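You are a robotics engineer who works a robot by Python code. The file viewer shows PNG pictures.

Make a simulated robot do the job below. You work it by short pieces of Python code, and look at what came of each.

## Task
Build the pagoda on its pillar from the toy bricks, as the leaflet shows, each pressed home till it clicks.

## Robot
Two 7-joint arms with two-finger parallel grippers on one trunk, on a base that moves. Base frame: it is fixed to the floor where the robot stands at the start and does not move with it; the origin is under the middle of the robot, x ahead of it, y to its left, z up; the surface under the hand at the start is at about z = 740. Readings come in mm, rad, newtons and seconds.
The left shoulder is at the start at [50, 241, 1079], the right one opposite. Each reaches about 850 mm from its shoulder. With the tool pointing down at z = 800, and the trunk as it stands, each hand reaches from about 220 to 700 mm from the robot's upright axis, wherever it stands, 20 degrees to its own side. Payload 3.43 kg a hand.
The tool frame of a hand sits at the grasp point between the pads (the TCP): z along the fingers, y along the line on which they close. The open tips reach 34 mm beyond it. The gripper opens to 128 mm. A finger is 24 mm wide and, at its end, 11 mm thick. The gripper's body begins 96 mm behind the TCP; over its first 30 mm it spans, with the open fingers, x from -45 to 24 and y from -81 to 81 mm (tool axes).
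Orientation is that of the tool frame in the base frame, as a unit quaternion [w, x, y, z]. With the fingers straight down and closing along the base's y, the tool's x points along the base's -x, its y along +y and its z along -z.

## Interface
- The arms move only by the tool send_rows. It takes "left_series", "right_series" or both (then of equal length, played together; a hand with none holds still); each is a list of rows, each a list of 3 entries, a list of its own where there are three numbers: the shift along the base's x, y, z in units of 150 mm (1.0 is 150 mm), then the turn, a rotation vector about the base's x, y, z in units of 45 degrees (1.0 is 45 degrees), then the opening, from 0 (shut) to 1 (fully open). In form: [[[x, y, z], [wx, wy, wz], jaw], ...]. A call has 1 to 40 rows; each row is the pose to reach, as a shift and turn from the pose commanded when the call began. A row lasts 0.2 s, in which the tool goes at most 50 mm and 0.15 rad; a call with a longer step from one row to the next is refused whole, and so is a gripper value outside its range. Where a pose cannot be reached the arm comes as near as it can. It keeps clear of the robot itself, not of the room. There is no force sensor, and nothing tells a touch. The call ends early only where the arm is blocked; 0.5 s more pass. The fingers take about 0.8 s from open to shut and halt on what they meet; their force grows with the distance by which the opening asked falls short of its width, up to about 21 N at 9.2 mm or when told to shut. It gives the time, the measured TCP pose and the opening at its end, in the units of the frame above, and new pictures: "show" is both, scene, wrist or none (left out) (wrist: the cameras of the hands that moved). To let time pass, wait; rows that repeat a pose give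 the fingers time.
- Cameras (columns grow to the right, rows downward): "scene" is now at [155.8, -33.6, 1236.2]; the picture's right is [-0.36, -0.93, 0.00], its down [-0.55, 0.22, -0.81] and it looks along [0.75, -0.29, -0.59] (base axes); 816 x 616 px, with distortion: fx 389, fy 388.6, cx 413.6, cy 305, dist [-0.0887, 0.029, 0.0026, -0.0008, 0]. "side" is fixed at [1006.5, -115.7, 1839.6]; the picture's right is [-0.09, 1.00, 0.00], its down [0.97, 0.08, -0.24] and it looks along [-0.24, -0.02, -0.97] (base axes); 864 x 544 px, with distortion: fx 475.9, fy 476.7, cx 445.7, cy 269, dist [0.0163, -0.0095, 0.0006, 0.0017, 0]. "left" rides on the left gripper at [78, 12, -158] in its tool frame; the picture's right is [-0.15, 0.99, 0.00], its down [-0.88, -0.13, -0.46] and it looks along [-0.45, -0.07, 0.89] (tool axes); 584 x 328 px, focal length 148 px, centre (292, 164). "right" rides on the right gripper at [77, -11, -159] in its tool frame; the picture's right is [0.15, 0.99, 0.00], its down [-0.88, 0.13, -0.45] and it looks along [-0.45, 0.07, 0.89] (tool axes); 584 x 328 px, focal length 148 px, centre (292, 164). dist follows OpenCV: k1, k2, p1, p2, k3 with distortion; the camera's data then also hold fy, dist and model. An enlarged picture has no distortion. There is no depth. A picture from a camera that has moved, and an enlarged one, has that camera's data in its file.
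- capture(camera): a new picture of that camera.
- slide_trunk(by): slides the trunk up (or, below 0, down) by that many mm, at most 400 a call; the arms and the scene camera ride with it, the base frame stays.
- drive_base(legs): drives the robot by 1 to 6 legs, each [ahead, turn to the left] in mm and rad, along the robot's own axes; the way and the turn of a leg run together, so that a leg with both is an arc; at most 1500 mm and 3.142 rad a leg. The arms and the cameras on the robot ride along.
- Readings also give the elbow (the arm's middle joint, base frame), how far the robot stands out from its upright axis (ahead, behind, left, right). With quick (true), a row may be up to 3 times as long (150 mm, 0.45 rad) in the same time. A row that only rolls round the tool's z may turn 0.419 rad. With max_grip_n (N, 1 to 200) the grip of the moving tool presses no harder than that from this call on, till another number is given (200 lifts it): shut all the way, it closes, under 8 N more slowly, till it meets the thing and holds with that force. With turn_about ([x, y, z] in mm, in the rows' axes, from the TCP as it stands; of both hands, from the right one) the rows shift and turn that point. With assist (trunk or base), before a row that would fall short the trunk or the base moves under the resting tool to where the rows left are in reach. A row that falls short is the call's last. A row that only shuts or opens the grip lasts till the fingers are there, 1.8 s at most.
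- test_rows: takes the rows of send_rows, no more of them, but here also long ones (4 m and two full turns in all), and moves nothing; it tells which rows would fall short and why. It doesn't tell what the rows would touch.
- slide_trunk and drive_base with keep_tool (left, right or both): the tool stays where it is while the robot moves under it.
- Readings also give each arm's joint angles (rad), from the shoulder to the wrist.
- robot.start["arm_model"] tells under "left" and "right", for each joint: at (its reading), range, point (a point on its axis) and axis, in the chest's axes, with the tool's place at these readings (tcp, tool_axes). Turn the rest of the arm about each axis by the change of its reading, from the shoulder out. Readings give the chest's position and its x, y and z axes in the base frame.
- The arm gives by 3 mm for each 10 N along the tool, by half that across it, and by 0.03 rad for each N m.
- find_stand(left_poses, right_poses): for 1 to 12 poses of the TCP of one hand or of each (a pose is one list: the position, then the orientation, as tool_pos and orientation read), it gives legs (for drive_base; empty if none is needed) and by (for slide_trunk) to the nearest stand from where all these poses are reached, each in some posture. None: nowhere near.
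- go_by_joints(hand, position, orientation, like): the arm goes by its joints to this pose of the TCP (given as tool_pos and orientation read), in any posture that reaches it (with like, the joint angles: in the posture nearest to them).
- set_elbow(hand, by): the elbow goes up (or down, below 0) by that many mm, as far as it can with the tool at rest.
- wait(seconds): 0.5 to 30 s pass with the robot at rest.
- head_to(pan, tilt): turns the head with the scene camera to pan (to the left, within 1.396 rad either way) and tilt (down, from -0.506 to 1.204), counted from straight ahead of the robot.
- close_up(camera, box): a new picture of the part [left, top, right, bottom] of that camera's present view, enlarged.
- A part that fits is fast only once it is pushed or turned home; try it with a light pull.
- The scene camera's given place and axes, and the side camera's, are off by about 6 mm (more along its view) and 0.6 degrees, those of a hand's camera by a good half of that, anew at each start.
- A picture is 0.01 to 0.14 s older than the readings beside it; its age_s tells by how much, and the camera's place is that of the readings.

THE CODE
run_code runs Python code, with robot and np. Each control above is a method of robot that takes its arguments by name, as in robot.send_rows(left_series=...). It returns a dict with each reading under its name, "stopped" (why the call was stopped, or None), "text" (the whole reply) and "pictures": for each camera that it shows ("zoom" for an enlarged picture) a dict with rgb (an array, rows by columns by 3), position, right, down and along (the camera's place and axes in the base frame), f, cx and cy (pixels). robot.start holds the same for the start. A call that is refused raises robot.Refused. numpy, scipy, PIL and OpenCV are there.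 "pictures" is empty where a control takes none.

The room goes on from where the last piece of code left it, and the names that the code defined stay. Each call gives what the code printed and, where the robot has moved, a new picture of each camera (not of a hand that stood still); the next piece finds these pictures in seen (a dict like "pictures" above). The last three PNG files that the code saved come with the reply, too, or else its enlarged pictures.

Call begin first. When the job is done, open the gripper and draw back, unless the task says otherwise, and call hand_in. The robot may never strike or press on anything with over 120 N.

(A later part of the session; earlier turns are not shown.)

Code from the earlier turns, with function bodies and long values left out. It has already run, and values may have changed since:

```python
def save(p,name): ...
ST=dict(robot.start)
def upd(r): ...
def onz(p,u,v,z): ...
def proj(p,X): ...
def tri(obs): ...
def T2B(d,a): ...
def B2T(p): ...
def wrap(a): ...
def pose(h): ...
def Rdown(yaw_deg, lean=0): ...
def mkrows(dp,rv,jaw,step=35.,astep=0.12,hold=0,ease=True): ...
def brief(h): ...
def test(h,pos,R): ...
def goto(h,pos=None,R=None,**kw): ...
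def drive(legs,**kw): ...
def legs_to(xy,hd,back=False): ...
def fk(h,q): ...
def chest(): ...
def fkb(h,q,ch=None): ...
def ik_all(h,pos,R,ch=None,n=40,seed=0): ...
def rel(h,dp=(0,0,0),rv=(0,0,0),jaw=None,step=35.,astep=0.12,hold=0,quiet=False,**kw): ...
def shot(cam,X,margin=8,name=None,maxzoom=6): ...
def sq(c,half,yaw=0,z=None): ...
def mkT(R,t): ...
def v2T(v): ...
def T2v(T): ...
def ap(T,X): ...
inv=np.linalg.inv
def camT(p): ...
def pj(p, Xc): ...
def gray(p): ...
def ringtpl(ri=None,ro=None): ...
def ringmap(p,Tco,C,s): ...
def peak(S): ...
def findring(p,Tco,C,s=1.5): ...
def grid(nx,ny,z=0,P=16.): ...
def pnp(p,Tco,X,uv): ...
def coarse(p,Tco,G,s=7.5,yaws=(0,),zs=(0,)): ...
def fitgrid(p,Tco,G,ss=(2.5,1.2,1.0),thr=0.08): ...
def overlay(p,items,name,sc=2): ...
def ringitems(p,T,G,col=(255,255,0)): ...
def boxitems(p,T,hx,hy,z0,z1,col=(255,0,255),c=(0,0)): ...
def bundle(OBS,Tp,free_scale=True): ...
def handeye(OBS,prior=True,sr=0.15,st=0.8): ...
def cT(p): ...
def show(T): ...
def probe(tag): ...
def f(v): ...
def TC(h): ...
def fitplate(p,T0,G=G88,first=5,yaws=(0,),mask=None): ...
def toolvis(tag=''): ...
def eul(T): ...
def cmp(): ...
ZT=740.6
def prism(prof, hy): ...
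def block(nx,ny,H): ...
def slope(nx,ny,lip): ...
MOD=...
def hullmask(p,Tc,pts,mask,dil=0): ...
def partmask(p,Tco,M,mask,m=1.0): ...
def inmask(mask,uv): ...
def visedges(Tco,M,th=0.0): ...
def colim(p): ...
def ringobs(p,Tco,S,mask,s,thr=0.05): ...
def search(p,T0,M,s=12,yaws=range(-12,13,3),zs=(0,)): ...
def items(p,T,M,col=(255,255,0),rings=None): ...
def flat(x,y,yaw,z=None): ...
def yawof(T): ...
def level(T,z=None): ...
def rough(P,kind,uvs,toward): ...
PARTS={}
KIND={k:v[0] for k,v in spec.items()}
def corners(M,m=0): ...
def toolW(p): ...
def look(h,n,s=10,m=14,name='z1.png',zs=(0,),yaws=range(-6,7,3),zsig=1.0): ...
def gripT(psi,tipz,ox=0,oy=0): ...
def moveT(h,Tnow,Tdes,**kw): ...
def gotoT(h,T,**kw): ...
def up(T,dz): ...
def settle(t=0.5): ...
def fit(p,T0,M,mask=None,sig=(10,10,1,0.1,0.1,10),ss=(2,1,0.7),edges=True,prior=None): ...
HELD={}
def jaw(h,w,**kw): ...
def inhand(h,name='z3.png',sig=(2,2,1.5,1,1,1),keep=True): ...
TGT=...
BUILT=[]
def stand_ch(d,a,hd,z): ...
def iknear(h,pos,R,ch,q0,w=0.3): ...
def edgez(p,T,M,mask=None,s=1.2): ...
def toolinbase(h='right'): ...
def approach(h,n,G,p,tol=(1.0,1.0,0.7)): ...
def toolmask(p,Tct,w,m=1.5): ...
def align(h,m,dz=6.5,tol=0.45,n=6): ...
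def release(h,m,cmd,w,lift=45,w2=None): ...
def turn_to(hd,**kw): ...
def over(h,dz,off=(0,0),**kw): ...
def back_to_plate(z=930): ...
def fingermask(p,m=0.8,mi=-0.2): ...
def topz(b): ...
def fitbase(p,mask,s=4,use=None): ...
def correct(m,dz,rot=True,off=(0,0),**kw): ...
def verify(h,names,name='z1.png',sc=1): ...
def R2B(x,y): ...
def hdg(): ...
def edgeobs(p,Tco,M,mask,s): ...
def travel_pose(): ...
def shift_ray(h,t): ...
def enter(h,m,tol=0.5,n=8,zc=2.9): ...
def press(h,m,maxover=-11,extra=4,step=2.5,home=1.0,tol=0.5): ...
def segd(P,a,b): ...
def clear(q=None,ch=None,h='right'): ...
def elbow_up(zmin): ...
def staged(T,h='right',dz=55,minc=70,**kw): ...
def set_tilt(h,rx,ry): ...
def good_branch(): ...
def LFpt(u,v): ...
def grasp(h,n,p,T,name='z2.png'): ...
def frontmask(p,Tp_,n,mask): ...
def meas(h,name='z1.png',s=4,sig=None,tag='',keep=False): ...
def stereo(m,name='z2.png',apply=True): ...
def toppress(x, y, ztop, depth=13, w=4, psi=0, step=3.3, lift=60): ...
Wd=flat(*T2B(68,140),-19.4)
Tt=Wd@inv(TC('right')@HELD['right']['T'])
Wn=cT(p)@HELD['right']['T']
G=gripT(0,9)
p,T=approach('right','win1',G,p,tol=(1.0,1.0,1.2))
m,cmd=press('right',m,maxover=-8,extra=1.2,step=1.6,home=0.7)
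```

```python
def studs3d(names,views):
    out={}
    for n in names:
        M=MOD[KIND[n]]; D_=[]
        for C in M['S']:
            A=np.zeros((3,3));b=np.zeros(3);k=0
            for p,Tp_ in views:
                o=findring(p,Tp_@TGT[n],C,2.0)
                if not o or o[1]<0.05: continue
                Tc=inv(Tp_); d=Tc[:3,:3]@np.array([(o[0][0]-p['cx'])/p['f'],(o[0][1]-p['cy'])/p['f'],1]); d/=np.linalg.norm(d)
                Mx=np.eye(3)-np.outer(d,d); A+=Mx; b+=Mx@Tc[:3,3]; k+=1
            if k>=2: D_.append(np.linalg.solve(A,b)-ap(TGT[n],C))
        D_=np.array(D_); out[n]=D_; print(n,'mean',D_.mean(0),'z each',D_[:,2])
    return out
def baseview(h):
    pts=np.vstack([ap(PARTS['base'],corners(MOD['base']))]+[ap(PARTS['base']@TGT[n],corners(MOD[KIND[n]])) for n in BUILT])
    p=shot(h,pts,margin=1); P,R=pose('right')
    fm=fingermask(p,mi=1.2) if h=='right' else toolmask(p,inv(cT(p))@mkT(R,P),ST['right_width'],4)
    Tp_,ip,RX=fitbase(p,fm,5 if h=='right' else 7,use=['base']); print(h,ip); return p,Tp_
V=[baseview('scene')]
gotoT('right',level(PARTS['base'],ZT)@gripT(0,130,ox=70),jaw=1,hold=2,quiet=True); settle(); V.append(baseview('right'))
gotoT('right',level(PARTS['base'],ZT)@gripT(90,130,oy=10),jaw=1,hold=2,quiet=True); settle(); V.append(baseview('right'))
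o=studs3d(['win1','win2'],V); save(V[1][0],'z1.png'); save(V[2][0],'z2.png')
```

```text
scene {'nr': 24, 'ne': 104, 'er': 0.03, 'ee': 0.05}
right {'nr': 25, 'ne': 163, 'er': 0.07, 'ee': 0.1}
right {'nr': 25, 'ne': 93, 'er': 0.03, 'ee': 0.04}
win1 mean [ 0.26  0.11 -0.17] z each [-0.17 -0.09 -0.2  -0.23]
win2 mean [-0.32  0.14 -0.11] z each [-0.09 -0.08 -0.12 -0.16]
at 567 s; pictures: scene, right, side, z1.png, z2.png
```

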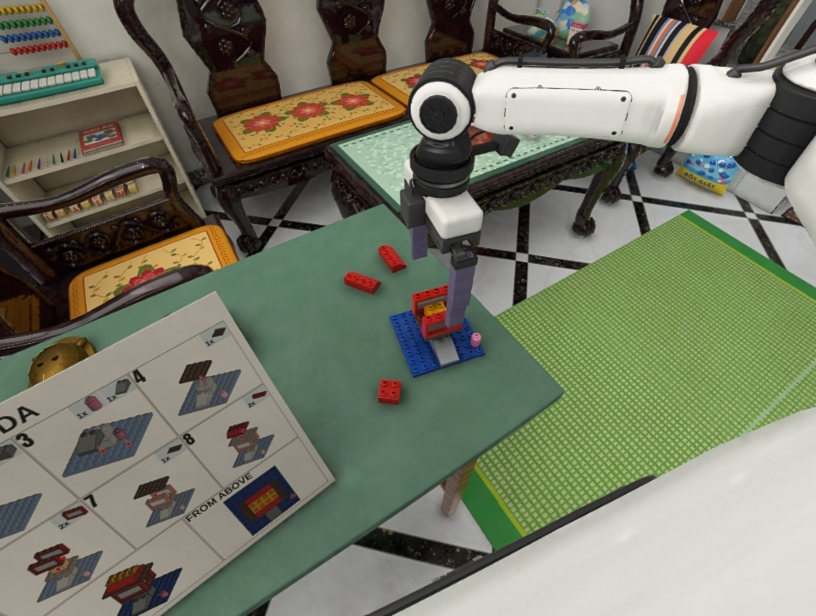

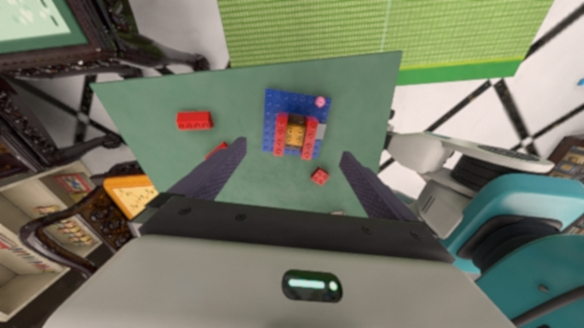

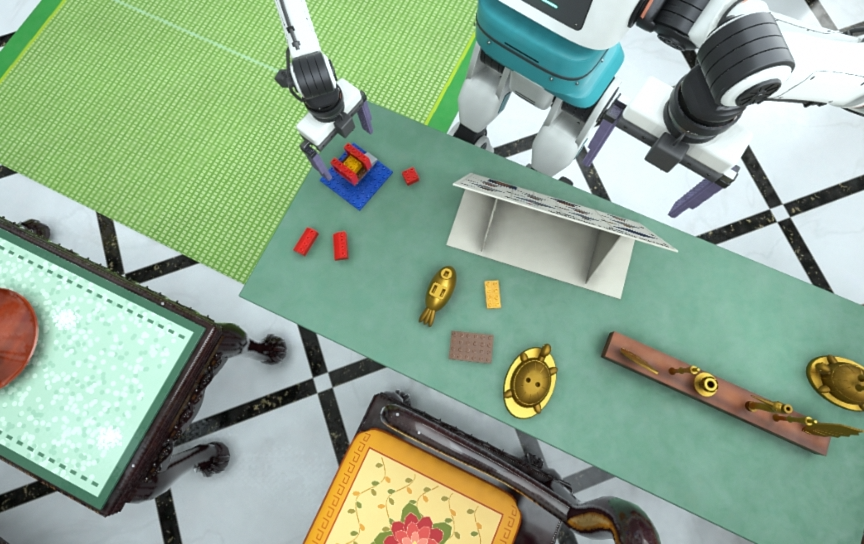

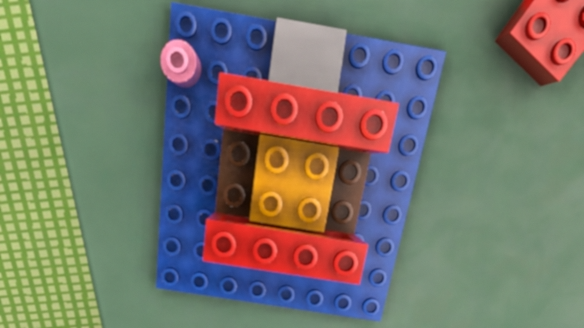

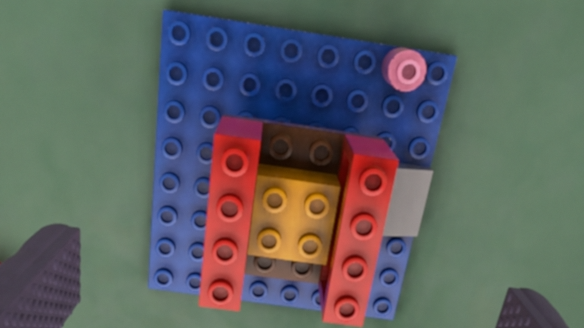

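```python
def travel2():
    P,R=pose('right'); r=goto('right',[P[0],P[1],max(P[2],1000)],quiet=True); assert not r['short']
    r=goto('right',np.r_[R2B(490,-460),1075],Rdown(hdg()-40)); assert not r['short']; print(ST['right_joint angles'])
rel('right',[0,0,50],quiet=True); goto('right',None,Rdown(-40),quiet=True)
r=upd(robot.slide_trunk(by=1205-ST['chest position'][2]))
travel2(); elbow_up(1290)
r=turn_to(60); upd(robot.head_to(pan=-0.6,tilt=0.7)); print(B2T(ST['right_tool_pos']),clear())
G=gripT(0,0.1)
r=goto('right',np.r_[PARTS['br46'][:2,3],1030],Rdown(0),jaw=114/128)
ok=staged(up(PARTS['br46']@G,60))
if ok:
    settle(); p,T=look('right','br46',s=7.5,m=22); print('tool in part',show(inv(PARTS['br46'])@toolW(p)))
```

```text
right p=[ 410.4 -601.5 1073.9] yaw=-69.48 zaxis=[-0.25  0.04] w=127.7 elbow=[133.5, -499.1, 1252.9] chestz=1210.1 stop=None
[1.871, 1.11, -1.682, 1.344, 1.665, -1.758, 0.93]
elbow [132.6, -492.3, 1292.8] [2.161, 1.063, -2.128, 1.34, 1.845, -1.613, 0.902] None
base [211.7, 43.5, 0.724] table coords [-236.91  406.91] hd rel 60.9 None 580.2
[403.74 608.98] {'upper': 206, 'fore': 257, 'wrist': 249, 'body': 237, 'cam': 247, 'fing': 178}
right p=[ 921.6  -70.7 1030.7] yaw=-0.00 zaxis=[0.23 0.23] w=113.8 elbow=[680.6, -250.2, 1260.3] chestz=1209.1 stop=None
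981 [1.986, 1.243, -2.124, 1.264, 1.749, -1.464, 0.7] 1245.6 {'upper': 186, 'fore': 221, 'wrist': 239, 'body': 234, 'cam': 210, 'fing': 233}
934 [1.874, 1.246, -2.129, 1.276, 1.744, -1.342, 0.709] 1233.3 {'upper': 178, 'fore': 203, 'wrist': 218, 'body': 216, 'cam': 180, 'fing': 243}
886 [1.745, 1.215, -2.129, 1.237, 1.766, -1.22, 0.696] 1222.4 {'upper': 168, 'fore': 184, 'wrist': 206, 'body': 209, 'cam': 160, 'fing': 263}
833 [1.592, 1.155, -2.117, 1.159, 1.808, -1.096, 0.677] 1202.5 {'upper': 152, 'fore': 161, 'wrist': 203, 'body': 211, 'cam': 151, 'fing': 290}
br46 [914.25 -70.96 740.58] eul [-0.09  0.02 -0.25] {'nr': 24, 'ne': 145, 'er': 0.07, 'ee': 0.06}
tool in part [ 5.16  1.21 92.29] eul [179.99  -0.07 179.79]
at 587 s; pictures: scene, right, left, side, z1.png
```

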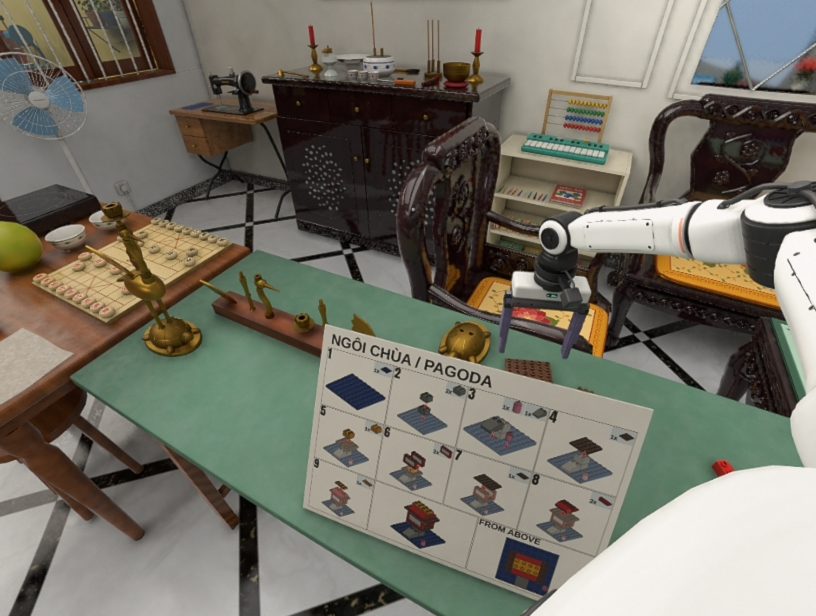

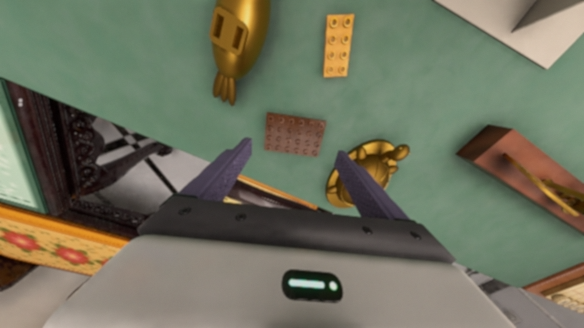

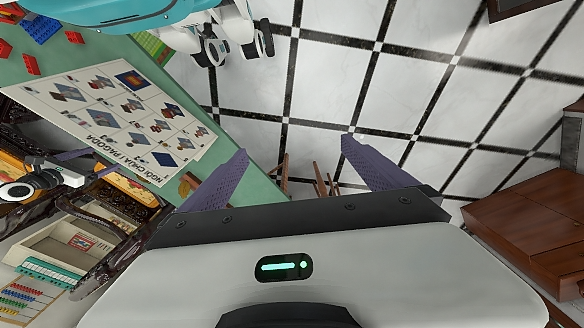

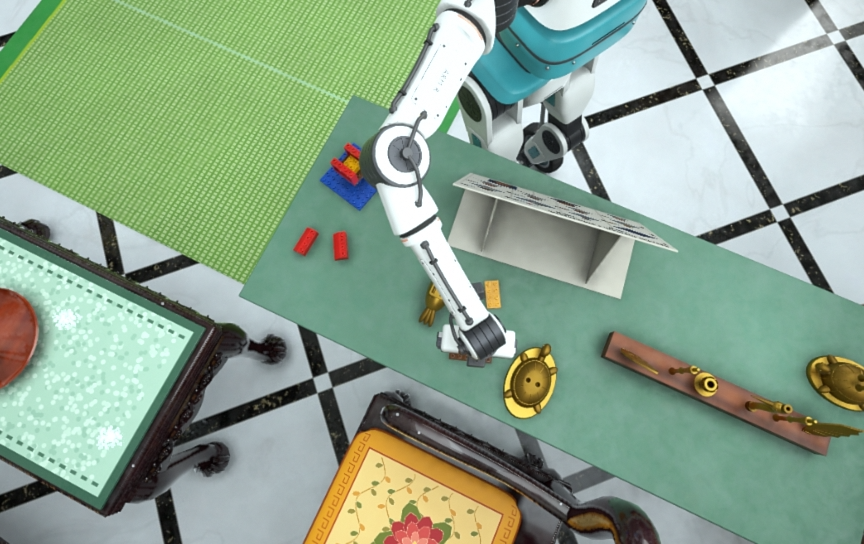

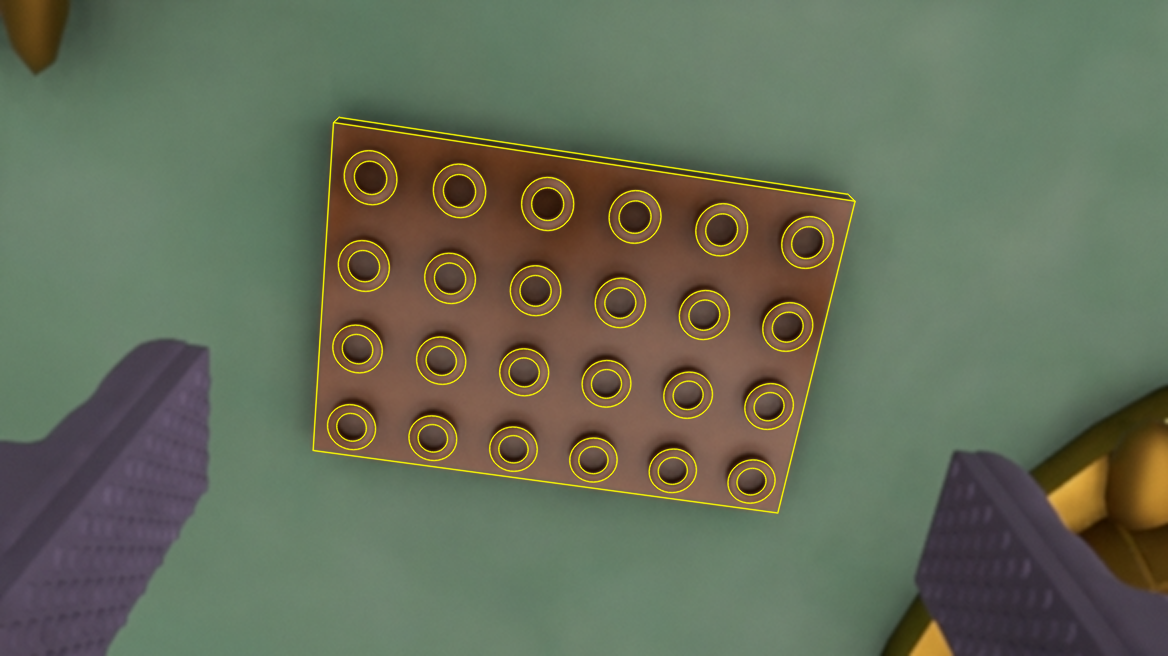

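```python
import inspect
print({k:(v[:3,3].round(1),eul(v).round(1)) for k,v in TGT.items()})
print(KIND)
```

```text
{'g1': (array([0. , 0. , 6.4]), array([0., 0., 0.])), 'g2': (array([ 0. ,  0. , 25.6]), array([0., 0., 0.])), 'gs': (array([-40. ,   0. ,   6.4]), array([0., 0., 0.])), 'pink': (array([-40. , -56. ,   6.4]), array([0., 0., 0.])), 'br44': (array([ 0. ,  0. , 44.8]), array([0., 0., 0.])), 'y22': (array([ 0. ,  0. , 51.2]), array([0., 0., 0.])), 'win1': (array([-24. ,   0. ,  51.2]), array([0., 0., 0.])), 'win2': (array([24. ,  0. , 51.2]), array([0., 0., 0.])), 'br46': (array([ 0. ,  0. , 89.6]), array([0., 0., 0.])), 'sl1': (array([16.,  0., 96.]), array([  0.,   0., 180.])), 'sl2': (array([-16.,   0.,  96.]), array([0., 0., 0.])), 'y24': (array([  0. ,   0. , 115.2]), array([0., 0., 0.]))}
{'base': 'base', 'g1': 'b22', 'r22': 'b22', 'win1': 'win', 'win2': 'win', 'sl1': 'rs', 'sl2': 'rs', 'br44': 'p44', 'g2': 'b22', 'gs': 'gs', 'br46': 'p46', 'y24': 'p24', 'y22': 'b22', 'pink': 'pink'}
at 587 s; pictures: none, as the robot has not moved
```

```python
jaw('right',110); settle()
p,T=look('right','br46',s=4,yaws=(-2,0,2))
p,T=approach('right','br46',G,p,tol=(1,1,0.6))
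```

```text
width 110.1 None
br46 [914.24 -70.89 740.55] eul [-0.07  0.01 -0.25] {'nr': 24, 'ne': 146, 'er': 0.06, 'ee': 0.07}
br46 [914.04 -71.35 741.36] eul [-0.03 -0.11 -0.28] {'nr': 24, 'ne': 139, 'er': 0.06, 'ee': 0.09}
  grip err (tool axes) [  0.62   0.83 -10.91] eul [-0.01  0.2  -0.34]
br46 [912.72 -70.56 740.63] eul [ 0.04 -0.09 -0.22] {'nr': 24, 'ne': 138, 'er': 0.06, 'ee': 0.07}
  grip err (tool axes) [ 0.19 -0.14 -1.67] eul [0.01 0.24 0.16]
br46 [913.35 -70.61 740.2 ] eul [-0.03 -0.12 -0.2 ] {'nr': 24, 'ne': 137, 'er': 0.06, 'ee': 0.07}
  grip err (tool axes) [-0.58  0.12  0.08] eul [ 0.02 -0.27  0.21]
at 594 s; pictures: scene, right, side, z1.png
```

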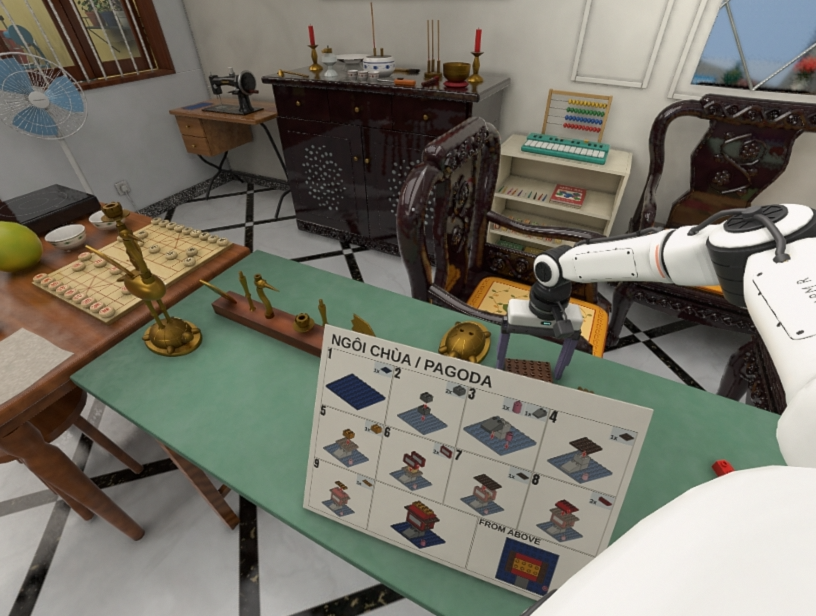

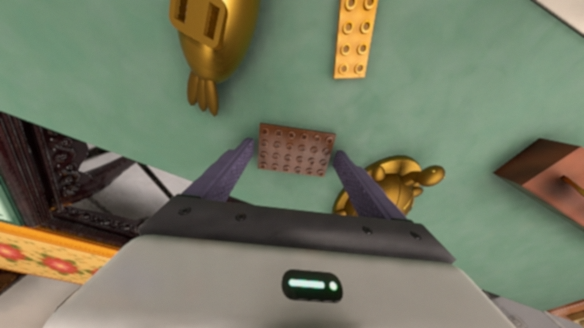

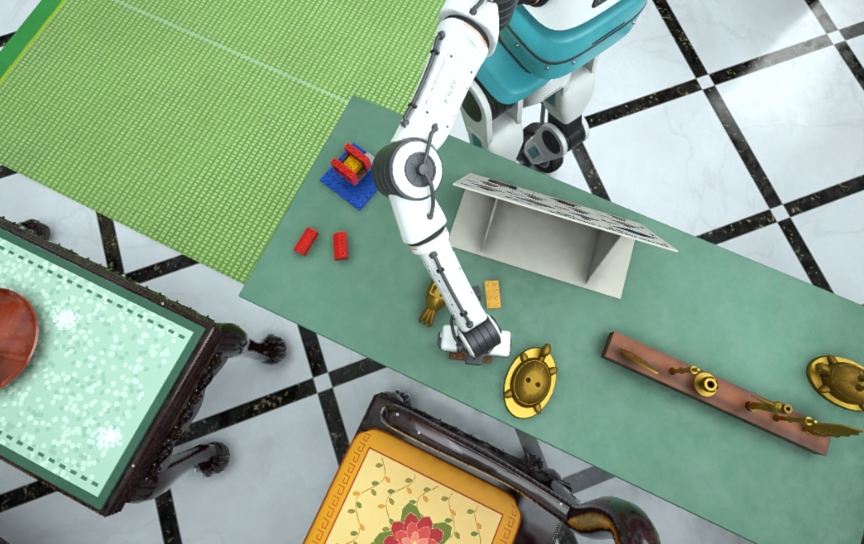

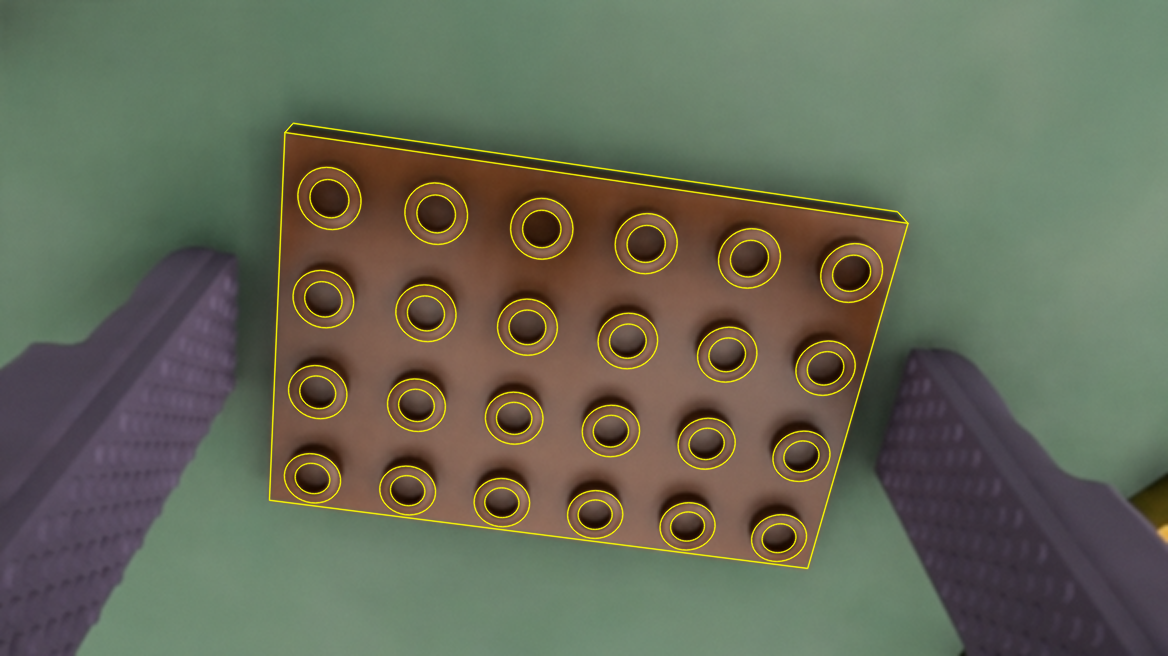

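```python
grasp('right','br46',p,T)
rel('right',[0,0,15],step=8,quiet=True); settle()
q,T1=inhand('right',sig=(1,1,0.3,0.05,0.05,0.5))
print(clear())
```

```text
width 95.0 None
in tool [ 0.95  0.22 33.85] eul [-179.98   -0.43  179.78] {'nr': 22, 'ne': 116, 'er': 0.05, 'ee': 0.08} w 95.0
in tool [ 0.93  0.22 33.81] eul [-179.98   -0.4   179.8 ] {'nr': 22, 'ne': 119, 'er': 0.08, 'ee': 0.09} w 95.0
{'upper': 136, 'fore': 140, 'wrist': 197, 'body': 216, 'cam': 149, 'fing': 309}
at 597 s; pictures: scene, right, side, z2.png, z3.png
```

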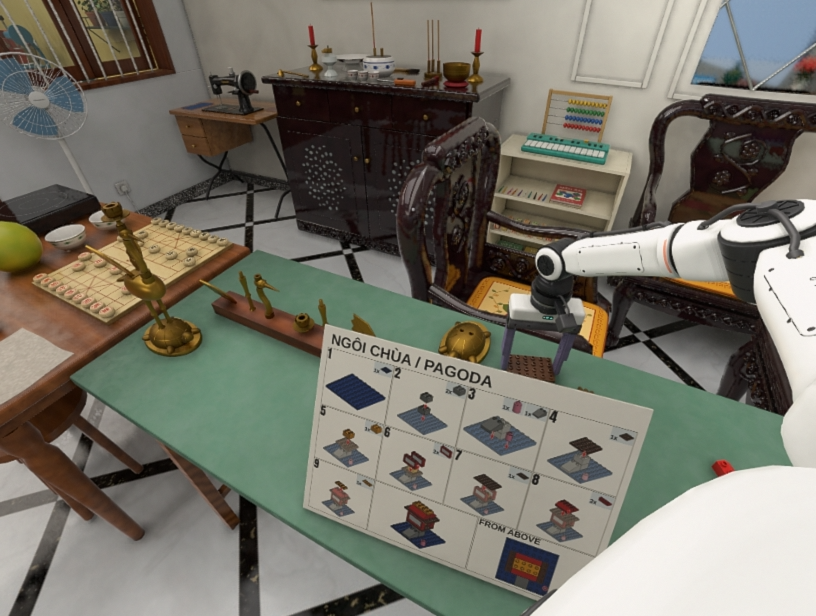

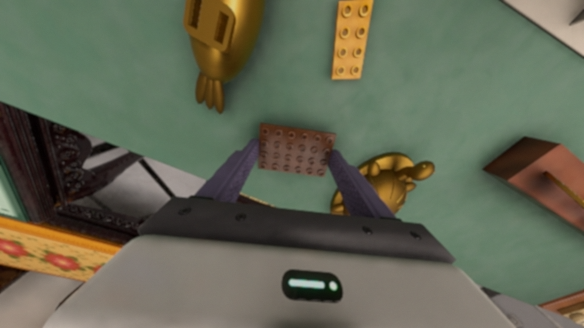

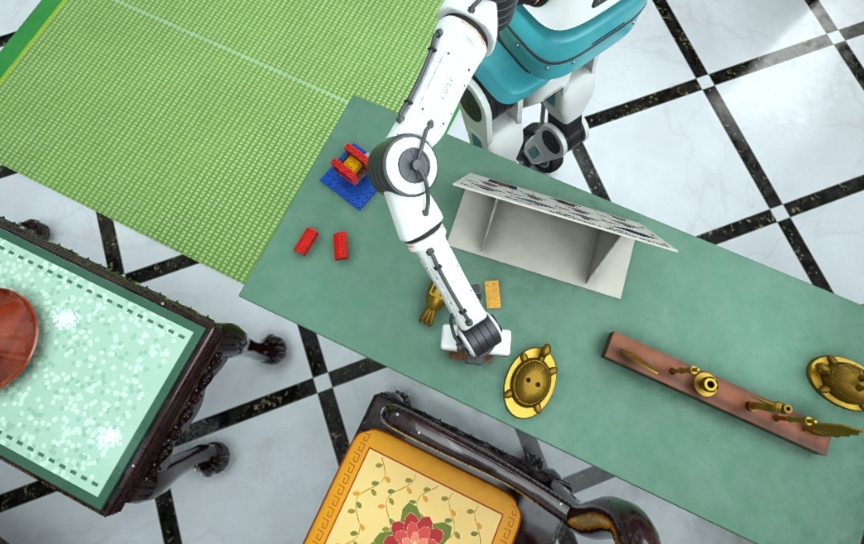

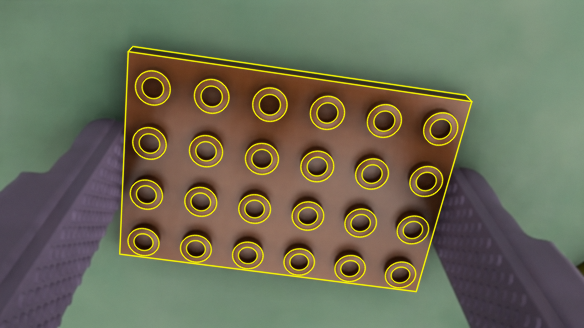

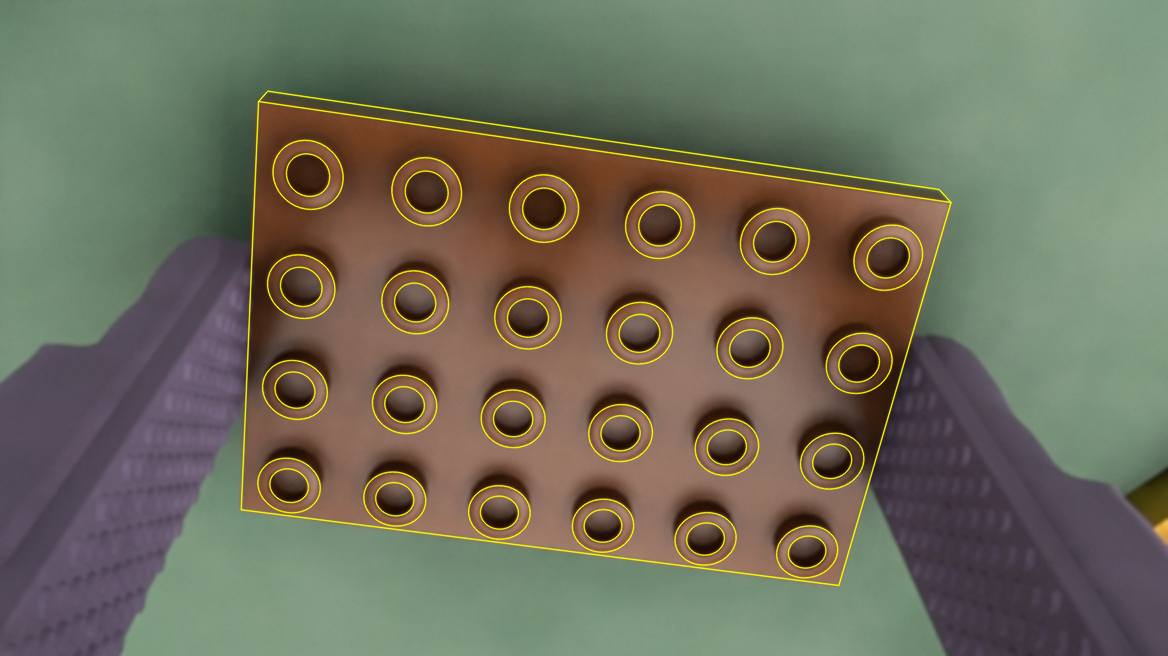

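```python
P,R=pose('right'); print(P,B2T(P[:2]) if True else None)
ok=staged(mkT(R,[P[0]-30,P[1]-10,1075])); print(ok)
from PIL import Image
r=robot.close_up(camera='scene',box=[365,425,625,600]); Image.fromarray(r['pictures']['zoom']['rgb']).save('z1.png')
```

```text
[915.5 -70.3 787.7] [464.73 533.35]
837 [1.6, 1.215, -2.101, 1.251, 1.745, -1.093, 0.721] 1204.4 {'upper': 159, 'fore': 161, 'wrist': 191, 'body': 199, 'cam': 139, 'fing': 279}
882 [1.698, 1.267, -2.056, 1.326, 1.695, -1.223, 0.757] 1216.2 {'upper': 170, 'fore': 178, 'wrist': 191, 'body': 194, 'cam': 145, 'fing': 252}
933 [1.794, 1.328, -1.997, 1.396, 1.655, -1.368, 0.777] 1225.1 {'upper': 179, 'fore': 195, 'wrist': 199, 'body': 198, 'cam': 163, 'fing': 227}
979 [1.873, 1.361, -1.932, 1.44, 1.634, -1.508, 0.794] 1232.4 {'upper': 185, 'fore': 210, 'wrist': 214, 'body': 209, 'cam': 187, 'fing': 210}
1028 [2.033, 1.36, -1.965, 1.456, 1.651, -1.634, 0.806] 1239.8 {'upper': 192, 'fore': 227, 'wrist': 237, 'body': 229, 'cam': 221, 'fing': 200}
1074 [2.094, 1.347, -1.899, 1.436, 1.651, -1.763, 0.805] 1247.7 {'upper': 196, 'fore': 238, 'wrist': 265, 'body': 255, 'cam': 257, 'fing': 204}
True
at 603 s; pictures: scene, right, side, z1.png
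```

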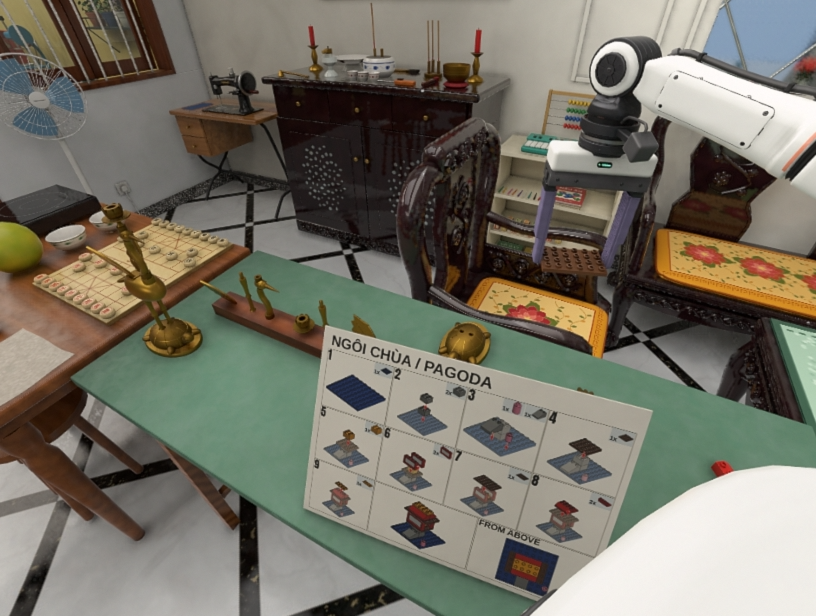

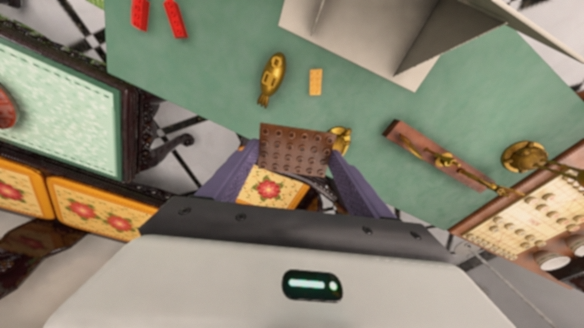

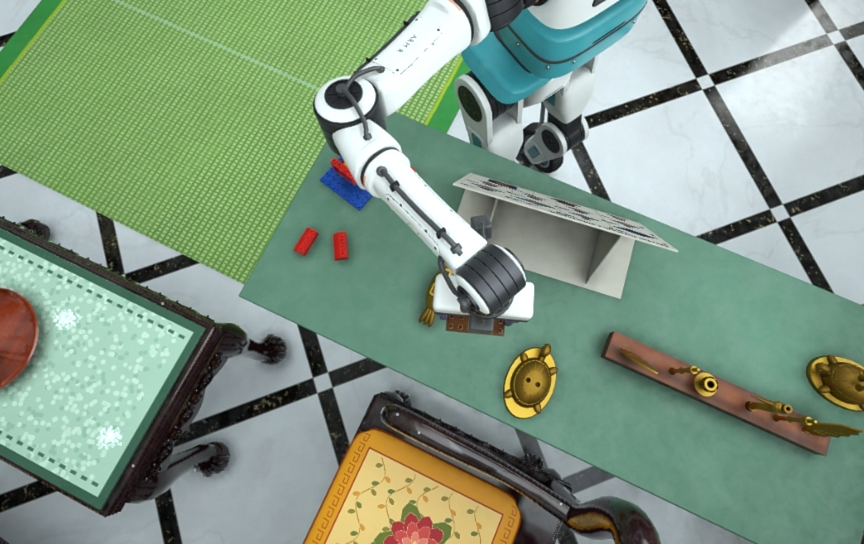

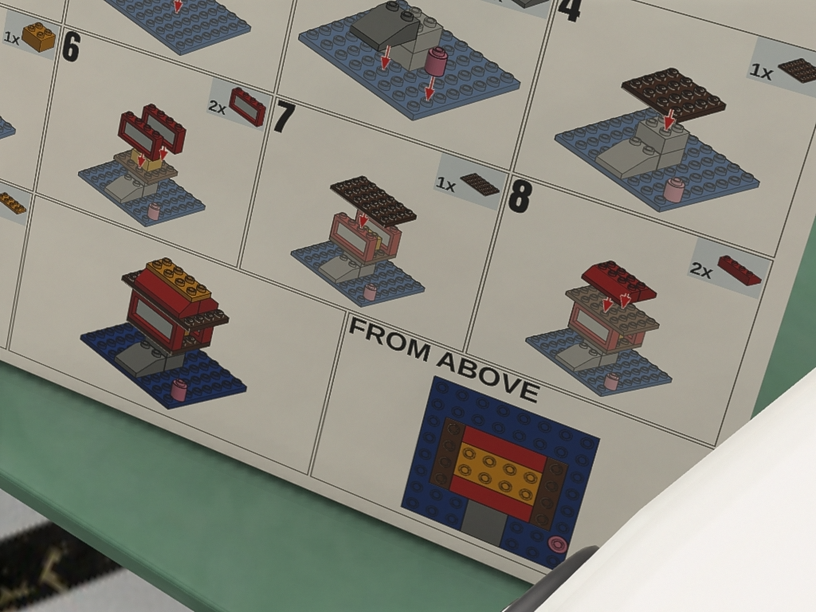

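```python
travel2(); print(clear())
r=turn_to(-11); print(r['stopped'], hdg())
upd(robot.head_to(pan=-0.42,tilt=0.87))
q,T1=inhand('right',sig=(1,1,0.3,0.05,0.05,0.5))
print(brief('right'), ST['robot x, y, heading'])
```

```text
right p=[ 882.    21.7 1075.2] yaw=1.03 zaxis=[-0.11 -0.12] w=95.0 elbow=[693.8, -208.2, 1275.2] chestz=1208.5 stop=None
[2.044, 1.091, -1.932, 1.349, 1.765, -1.681, 0.937]
{'upper': 197, 'fore': 241, 'wrist': 248, 'body': 236, 'cam': 247, 'fing': 176}
base [210.0, 43.2, -0.551] table coords [-238.41  406.06] hd rel -12.2 None 607.8
None -31.569974511708363
in tool [ 0.72  0.22 34.26] eul [-179.99   -0.43  179.79] {'nr': 22, 'ne': 118, 'er': 0.2, 'ee': 0.08} w 95.0
right p=[ 388.8 -608.  1074.5] yaw=-72.02 zaxis=[-0.09  0.07] w=95.0 elbow=[112.9, -492.4, 1278.1] chestz=1208.5 stop=None [210.0, 43.1, -0.551]
at 609 s; pictures: scene, right, left, side, z3.png
```

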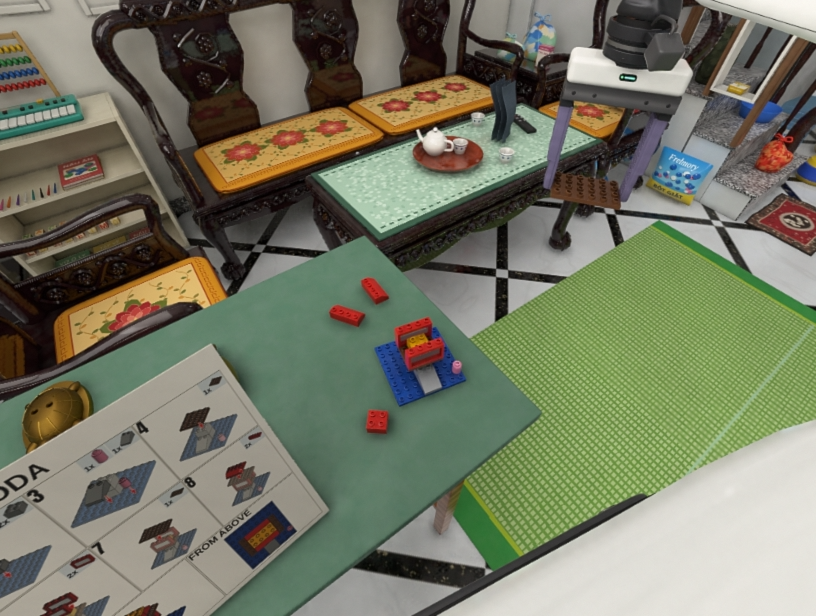

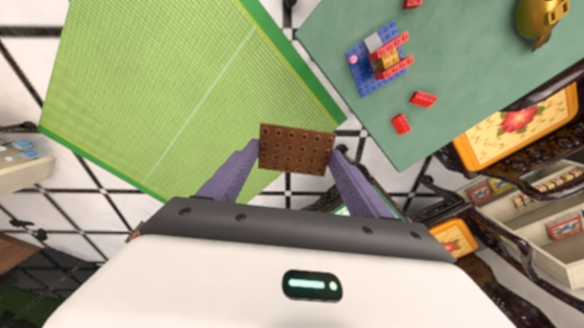

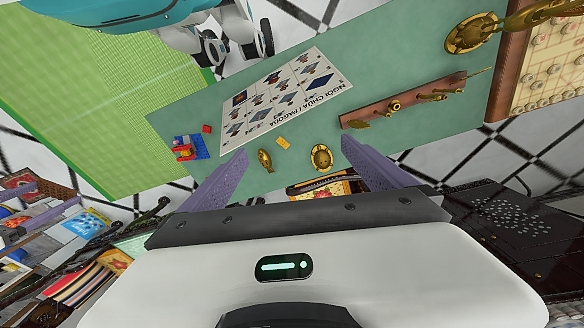

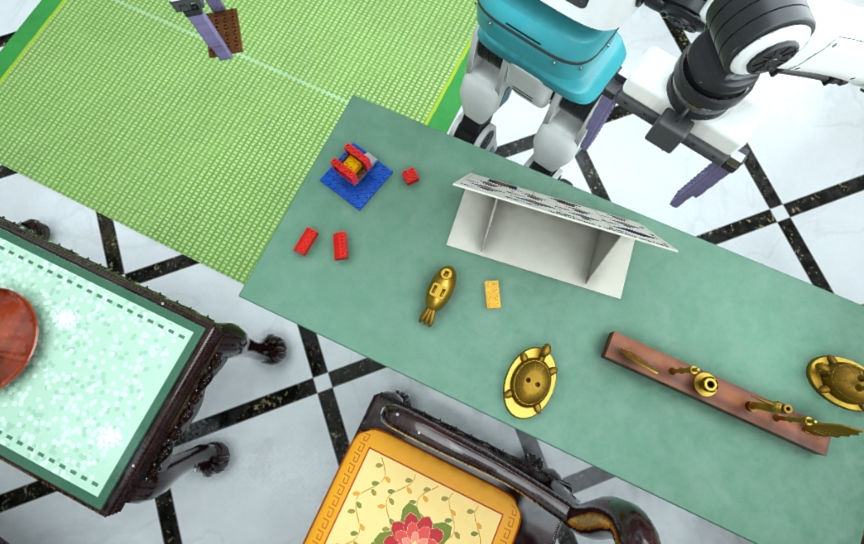

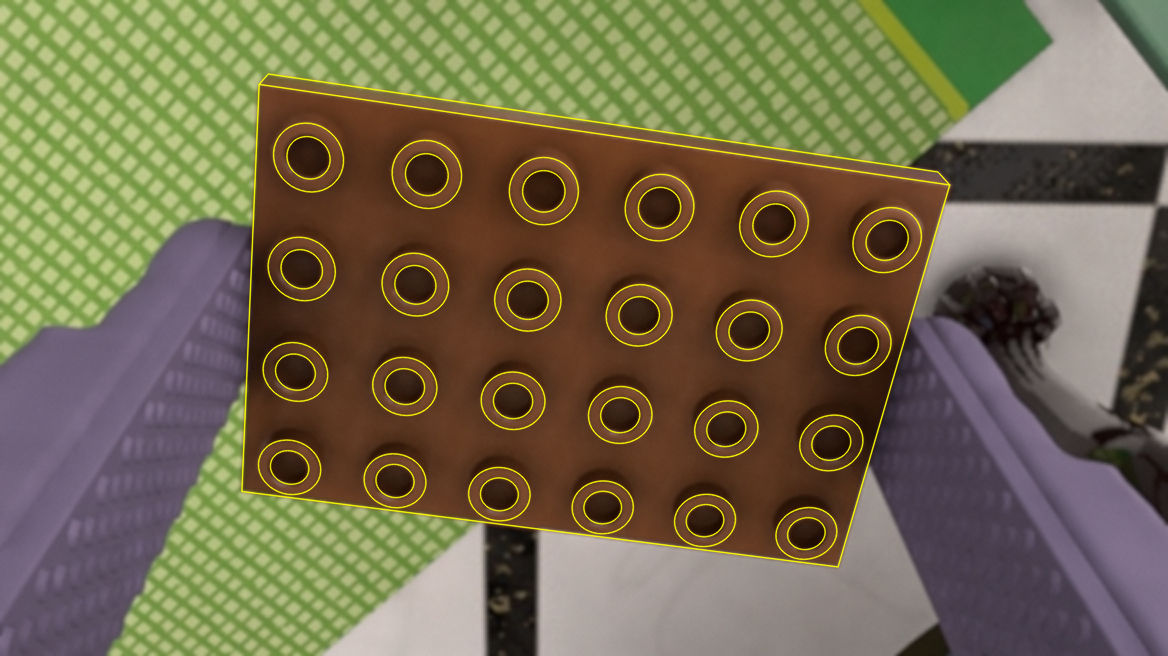

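```python
r=goto('right',np.r_[T2B(170,60),1000],Rdown(-32.5)); assert not r['short']
r=over('right',60); assert not r['short']
r=over('right',25,hold=2); settle()
m=meas('right',s=7)
print(clear(), ST['right_joint angles'])
```

```text
right p=[ 480.2 -419.4 1000.8] yaw=-32.63 zaxis=[ 0.08 -0.14] w=95.0 elbow=[187.4, -488.7, 1264.1] chestz=1208.3 stop=None
right p=[ 526.3 -386.7  925.1] yaw=-32.77 zaxis=[0. 0.] w=95.0 elbow=[246.9, -473.4, 1240.0] chestz=1204.7 stop=None
right p=[ 526.1 -382.8  887.8] yaw=-32.16 zaxis=[ 0.35 -0.46] w=95.0 elbow=[255.1, -472.0, 1221.0] chestz=1204.7 stop=None
 ERR [-3.27  0.27 23.63] deg [-0.18 -0.37  0.29] | slip [ 0.17 -0.03 -0.01] | base [ 526.68 -384.55  740.18] -32.34 tcpz 888.1 w 95.0 [22, 112, 0.09, 0.09] [13, 128, 0.05, 0.11]
{'upper': 466, 'fore': 243, 'wrist': 212, 'body': 155, 'cam': 255, 'fing': 193} [1.663, 0.656, -1.962, 1.632, 1.616, -1.23, 0.969]
at 614 s; pictures: scene, right, side, z1.png
```

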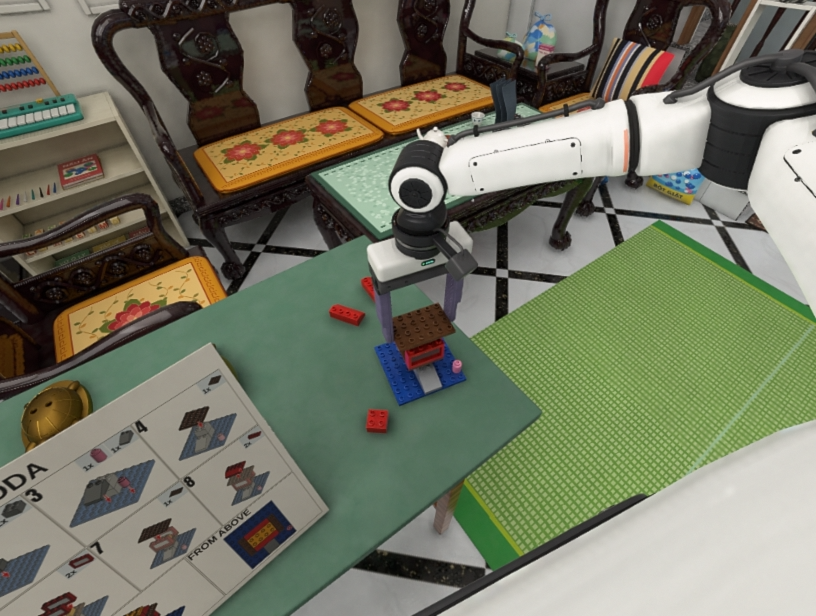

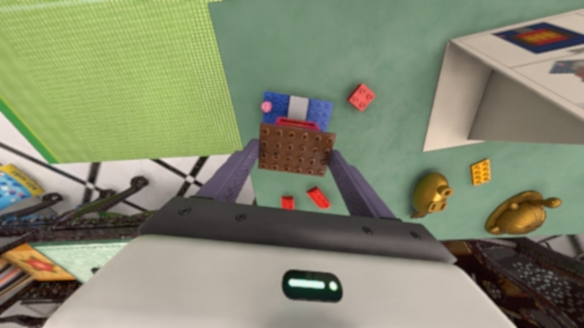

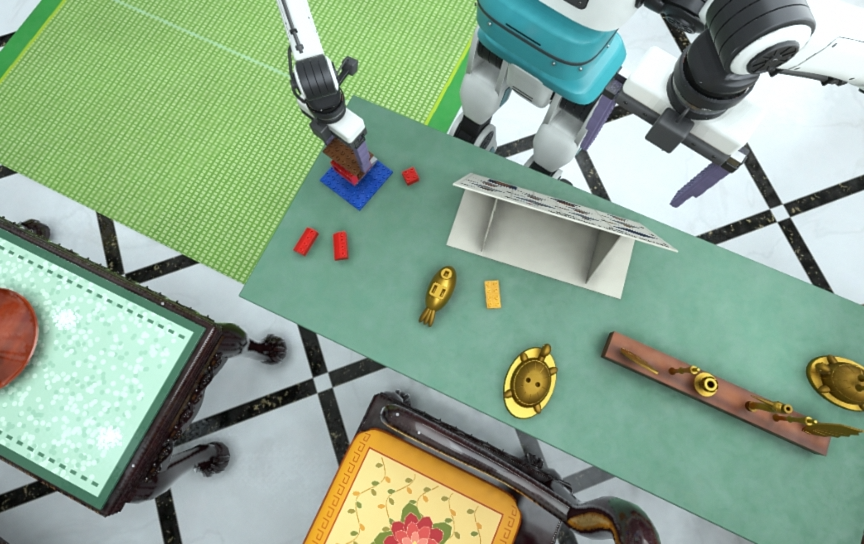

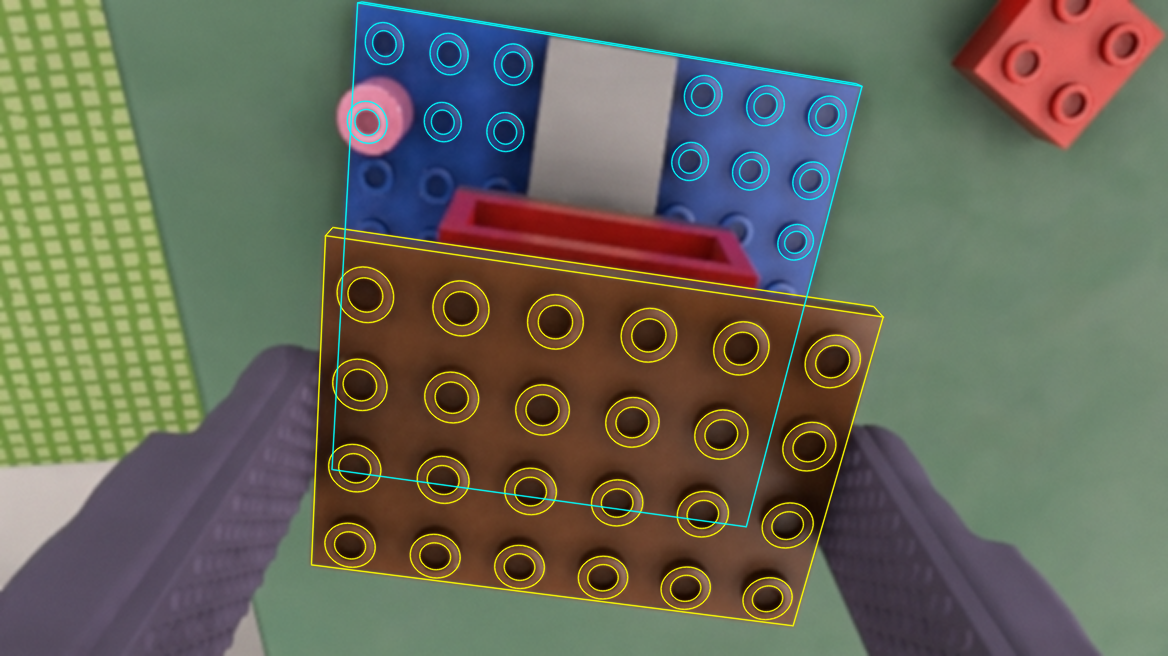

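```python
correct(m,10); m=meas('right')
m=stereo(m); m=meas('right',name=None); m=stereo(m)
m=align('right',m,7.0,tol=0.45,n=5)
m=meas('right'); m=stereo(m,apply=False)
```

```text
ERR [ 0.14  0.93 10.18] deg [ 0.02  0.04 -0.19] | slip [ 0.16 -0.03 -0.01] | base [ 525.53 -383.57  741.83] -32.39 tcpz 875.2 w 95.0 [22, 111, 0.07, 0.1] [13, 128, 0.06, 0.14]
stereo: along ray -1.13 miss 0.24 angle 21.0 ERR [-0.3   0.85 11.21] {'nr': 20, 'ne': 63, 'er': 0.02, 'ee': 0.03} {'nr': 22, 'ne': 232, 'er': 0.07, 'ee': 0.06}
 ERR [-0.26  0.9  11.21] deg [ 0.01  0.16 -0.22] | slip [-0.03  0.05  0.03] | base [ 525.52 -383.54  741.8 ] -32.38 tcpz 875.2 w 95.0 [22, 106, 0.12, 0.16] [13, 125, 0.05, 0.12]
stereo: along ray -0.05 miss 0.17 angle 21.0 ERR [-0.28  0.89 11.26] {'nr': 20, 'ne': 61, 'er': 0.02, 'ee': 0.02} {'nr': 22, 'ne': 233, 'er': 0.07, 'ee': 0.06}
 ERR [ 0.14 -0.78  6.46] deg [-0.02  0.31 -0.25] | slip [-0.01 -0.02  0.03] | base [ 527.03 -385.48  741.44] -32.32 tcpz 870.2 w 95.0 [22, 98, 0.1, 0.15] [13, 102, 0.05, 0.17]
 ERR [-0.29  0.52  7.53] deg [-0.06  0.3  -0.25] | slip [0.02 0.   0.03] | base [ 525.95 -384.78  741.37] -32.36 tcpz 870.9 w 95.0 [22, 88, 0.1, 0.14] [13, 103, 0.06, 0.17]
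 ERR [0.06 1.53 6.52] deg [-0.07  0.29 -0.24] | slip [0.03 0.01 0.03] | base [ 526.27 -384.84  740.78] -32.38 tcpz 869.7 w 95.0 [22, 86, 0.1, 0.13] [13, 102, 0.07, 0.15]
 ERR [ 0.71 -0.74  7.82] deg [-0.04  0.22 -0.23] | slip [-0.03 -0.    0.03] | base [ 526.36 -384.72  741.78] -32.4 tcpz 870.6 w 95.0 [22, 111, 0.13, 0.16] [13, 128, 0.04, 0.12]
 ERR [ 0.76 -0.74  6.58] deg [-0.02  0.29 -0.26] | slip [-0.03 -0.    0.03] | base [ 525.93 -384.15  741.73] -32.35 tcpz 870.4 w 95.0 [22, 112, 0.12, 0.13] [13, 125, 0.08, 0.11]
 ERR [ 0.76 -0.74  6.57] deg [-0.02  0.29 -0.26] | slip [-0.02 -0.    0.03] | base [ 525.93 -384.15  741.73] -32.35 tcpz 870.4 w 95.0 [22, 107, 0.12, 0.13] [13, 126, 0.08, 0.11]
stereo: along ray -0.22 miss 0.2 angle 21.0 ERR [ 0.67 -0.75  6.78] {'nr': 19, 'ne': 63, 'er': 0.03, 'ee': 0.02} {'nr': 22, 'ne': 228, 'er': 0.08, 'ee': 0.06}
at 621 s; pictures: scene, right, side, z1.png, z2.png
```

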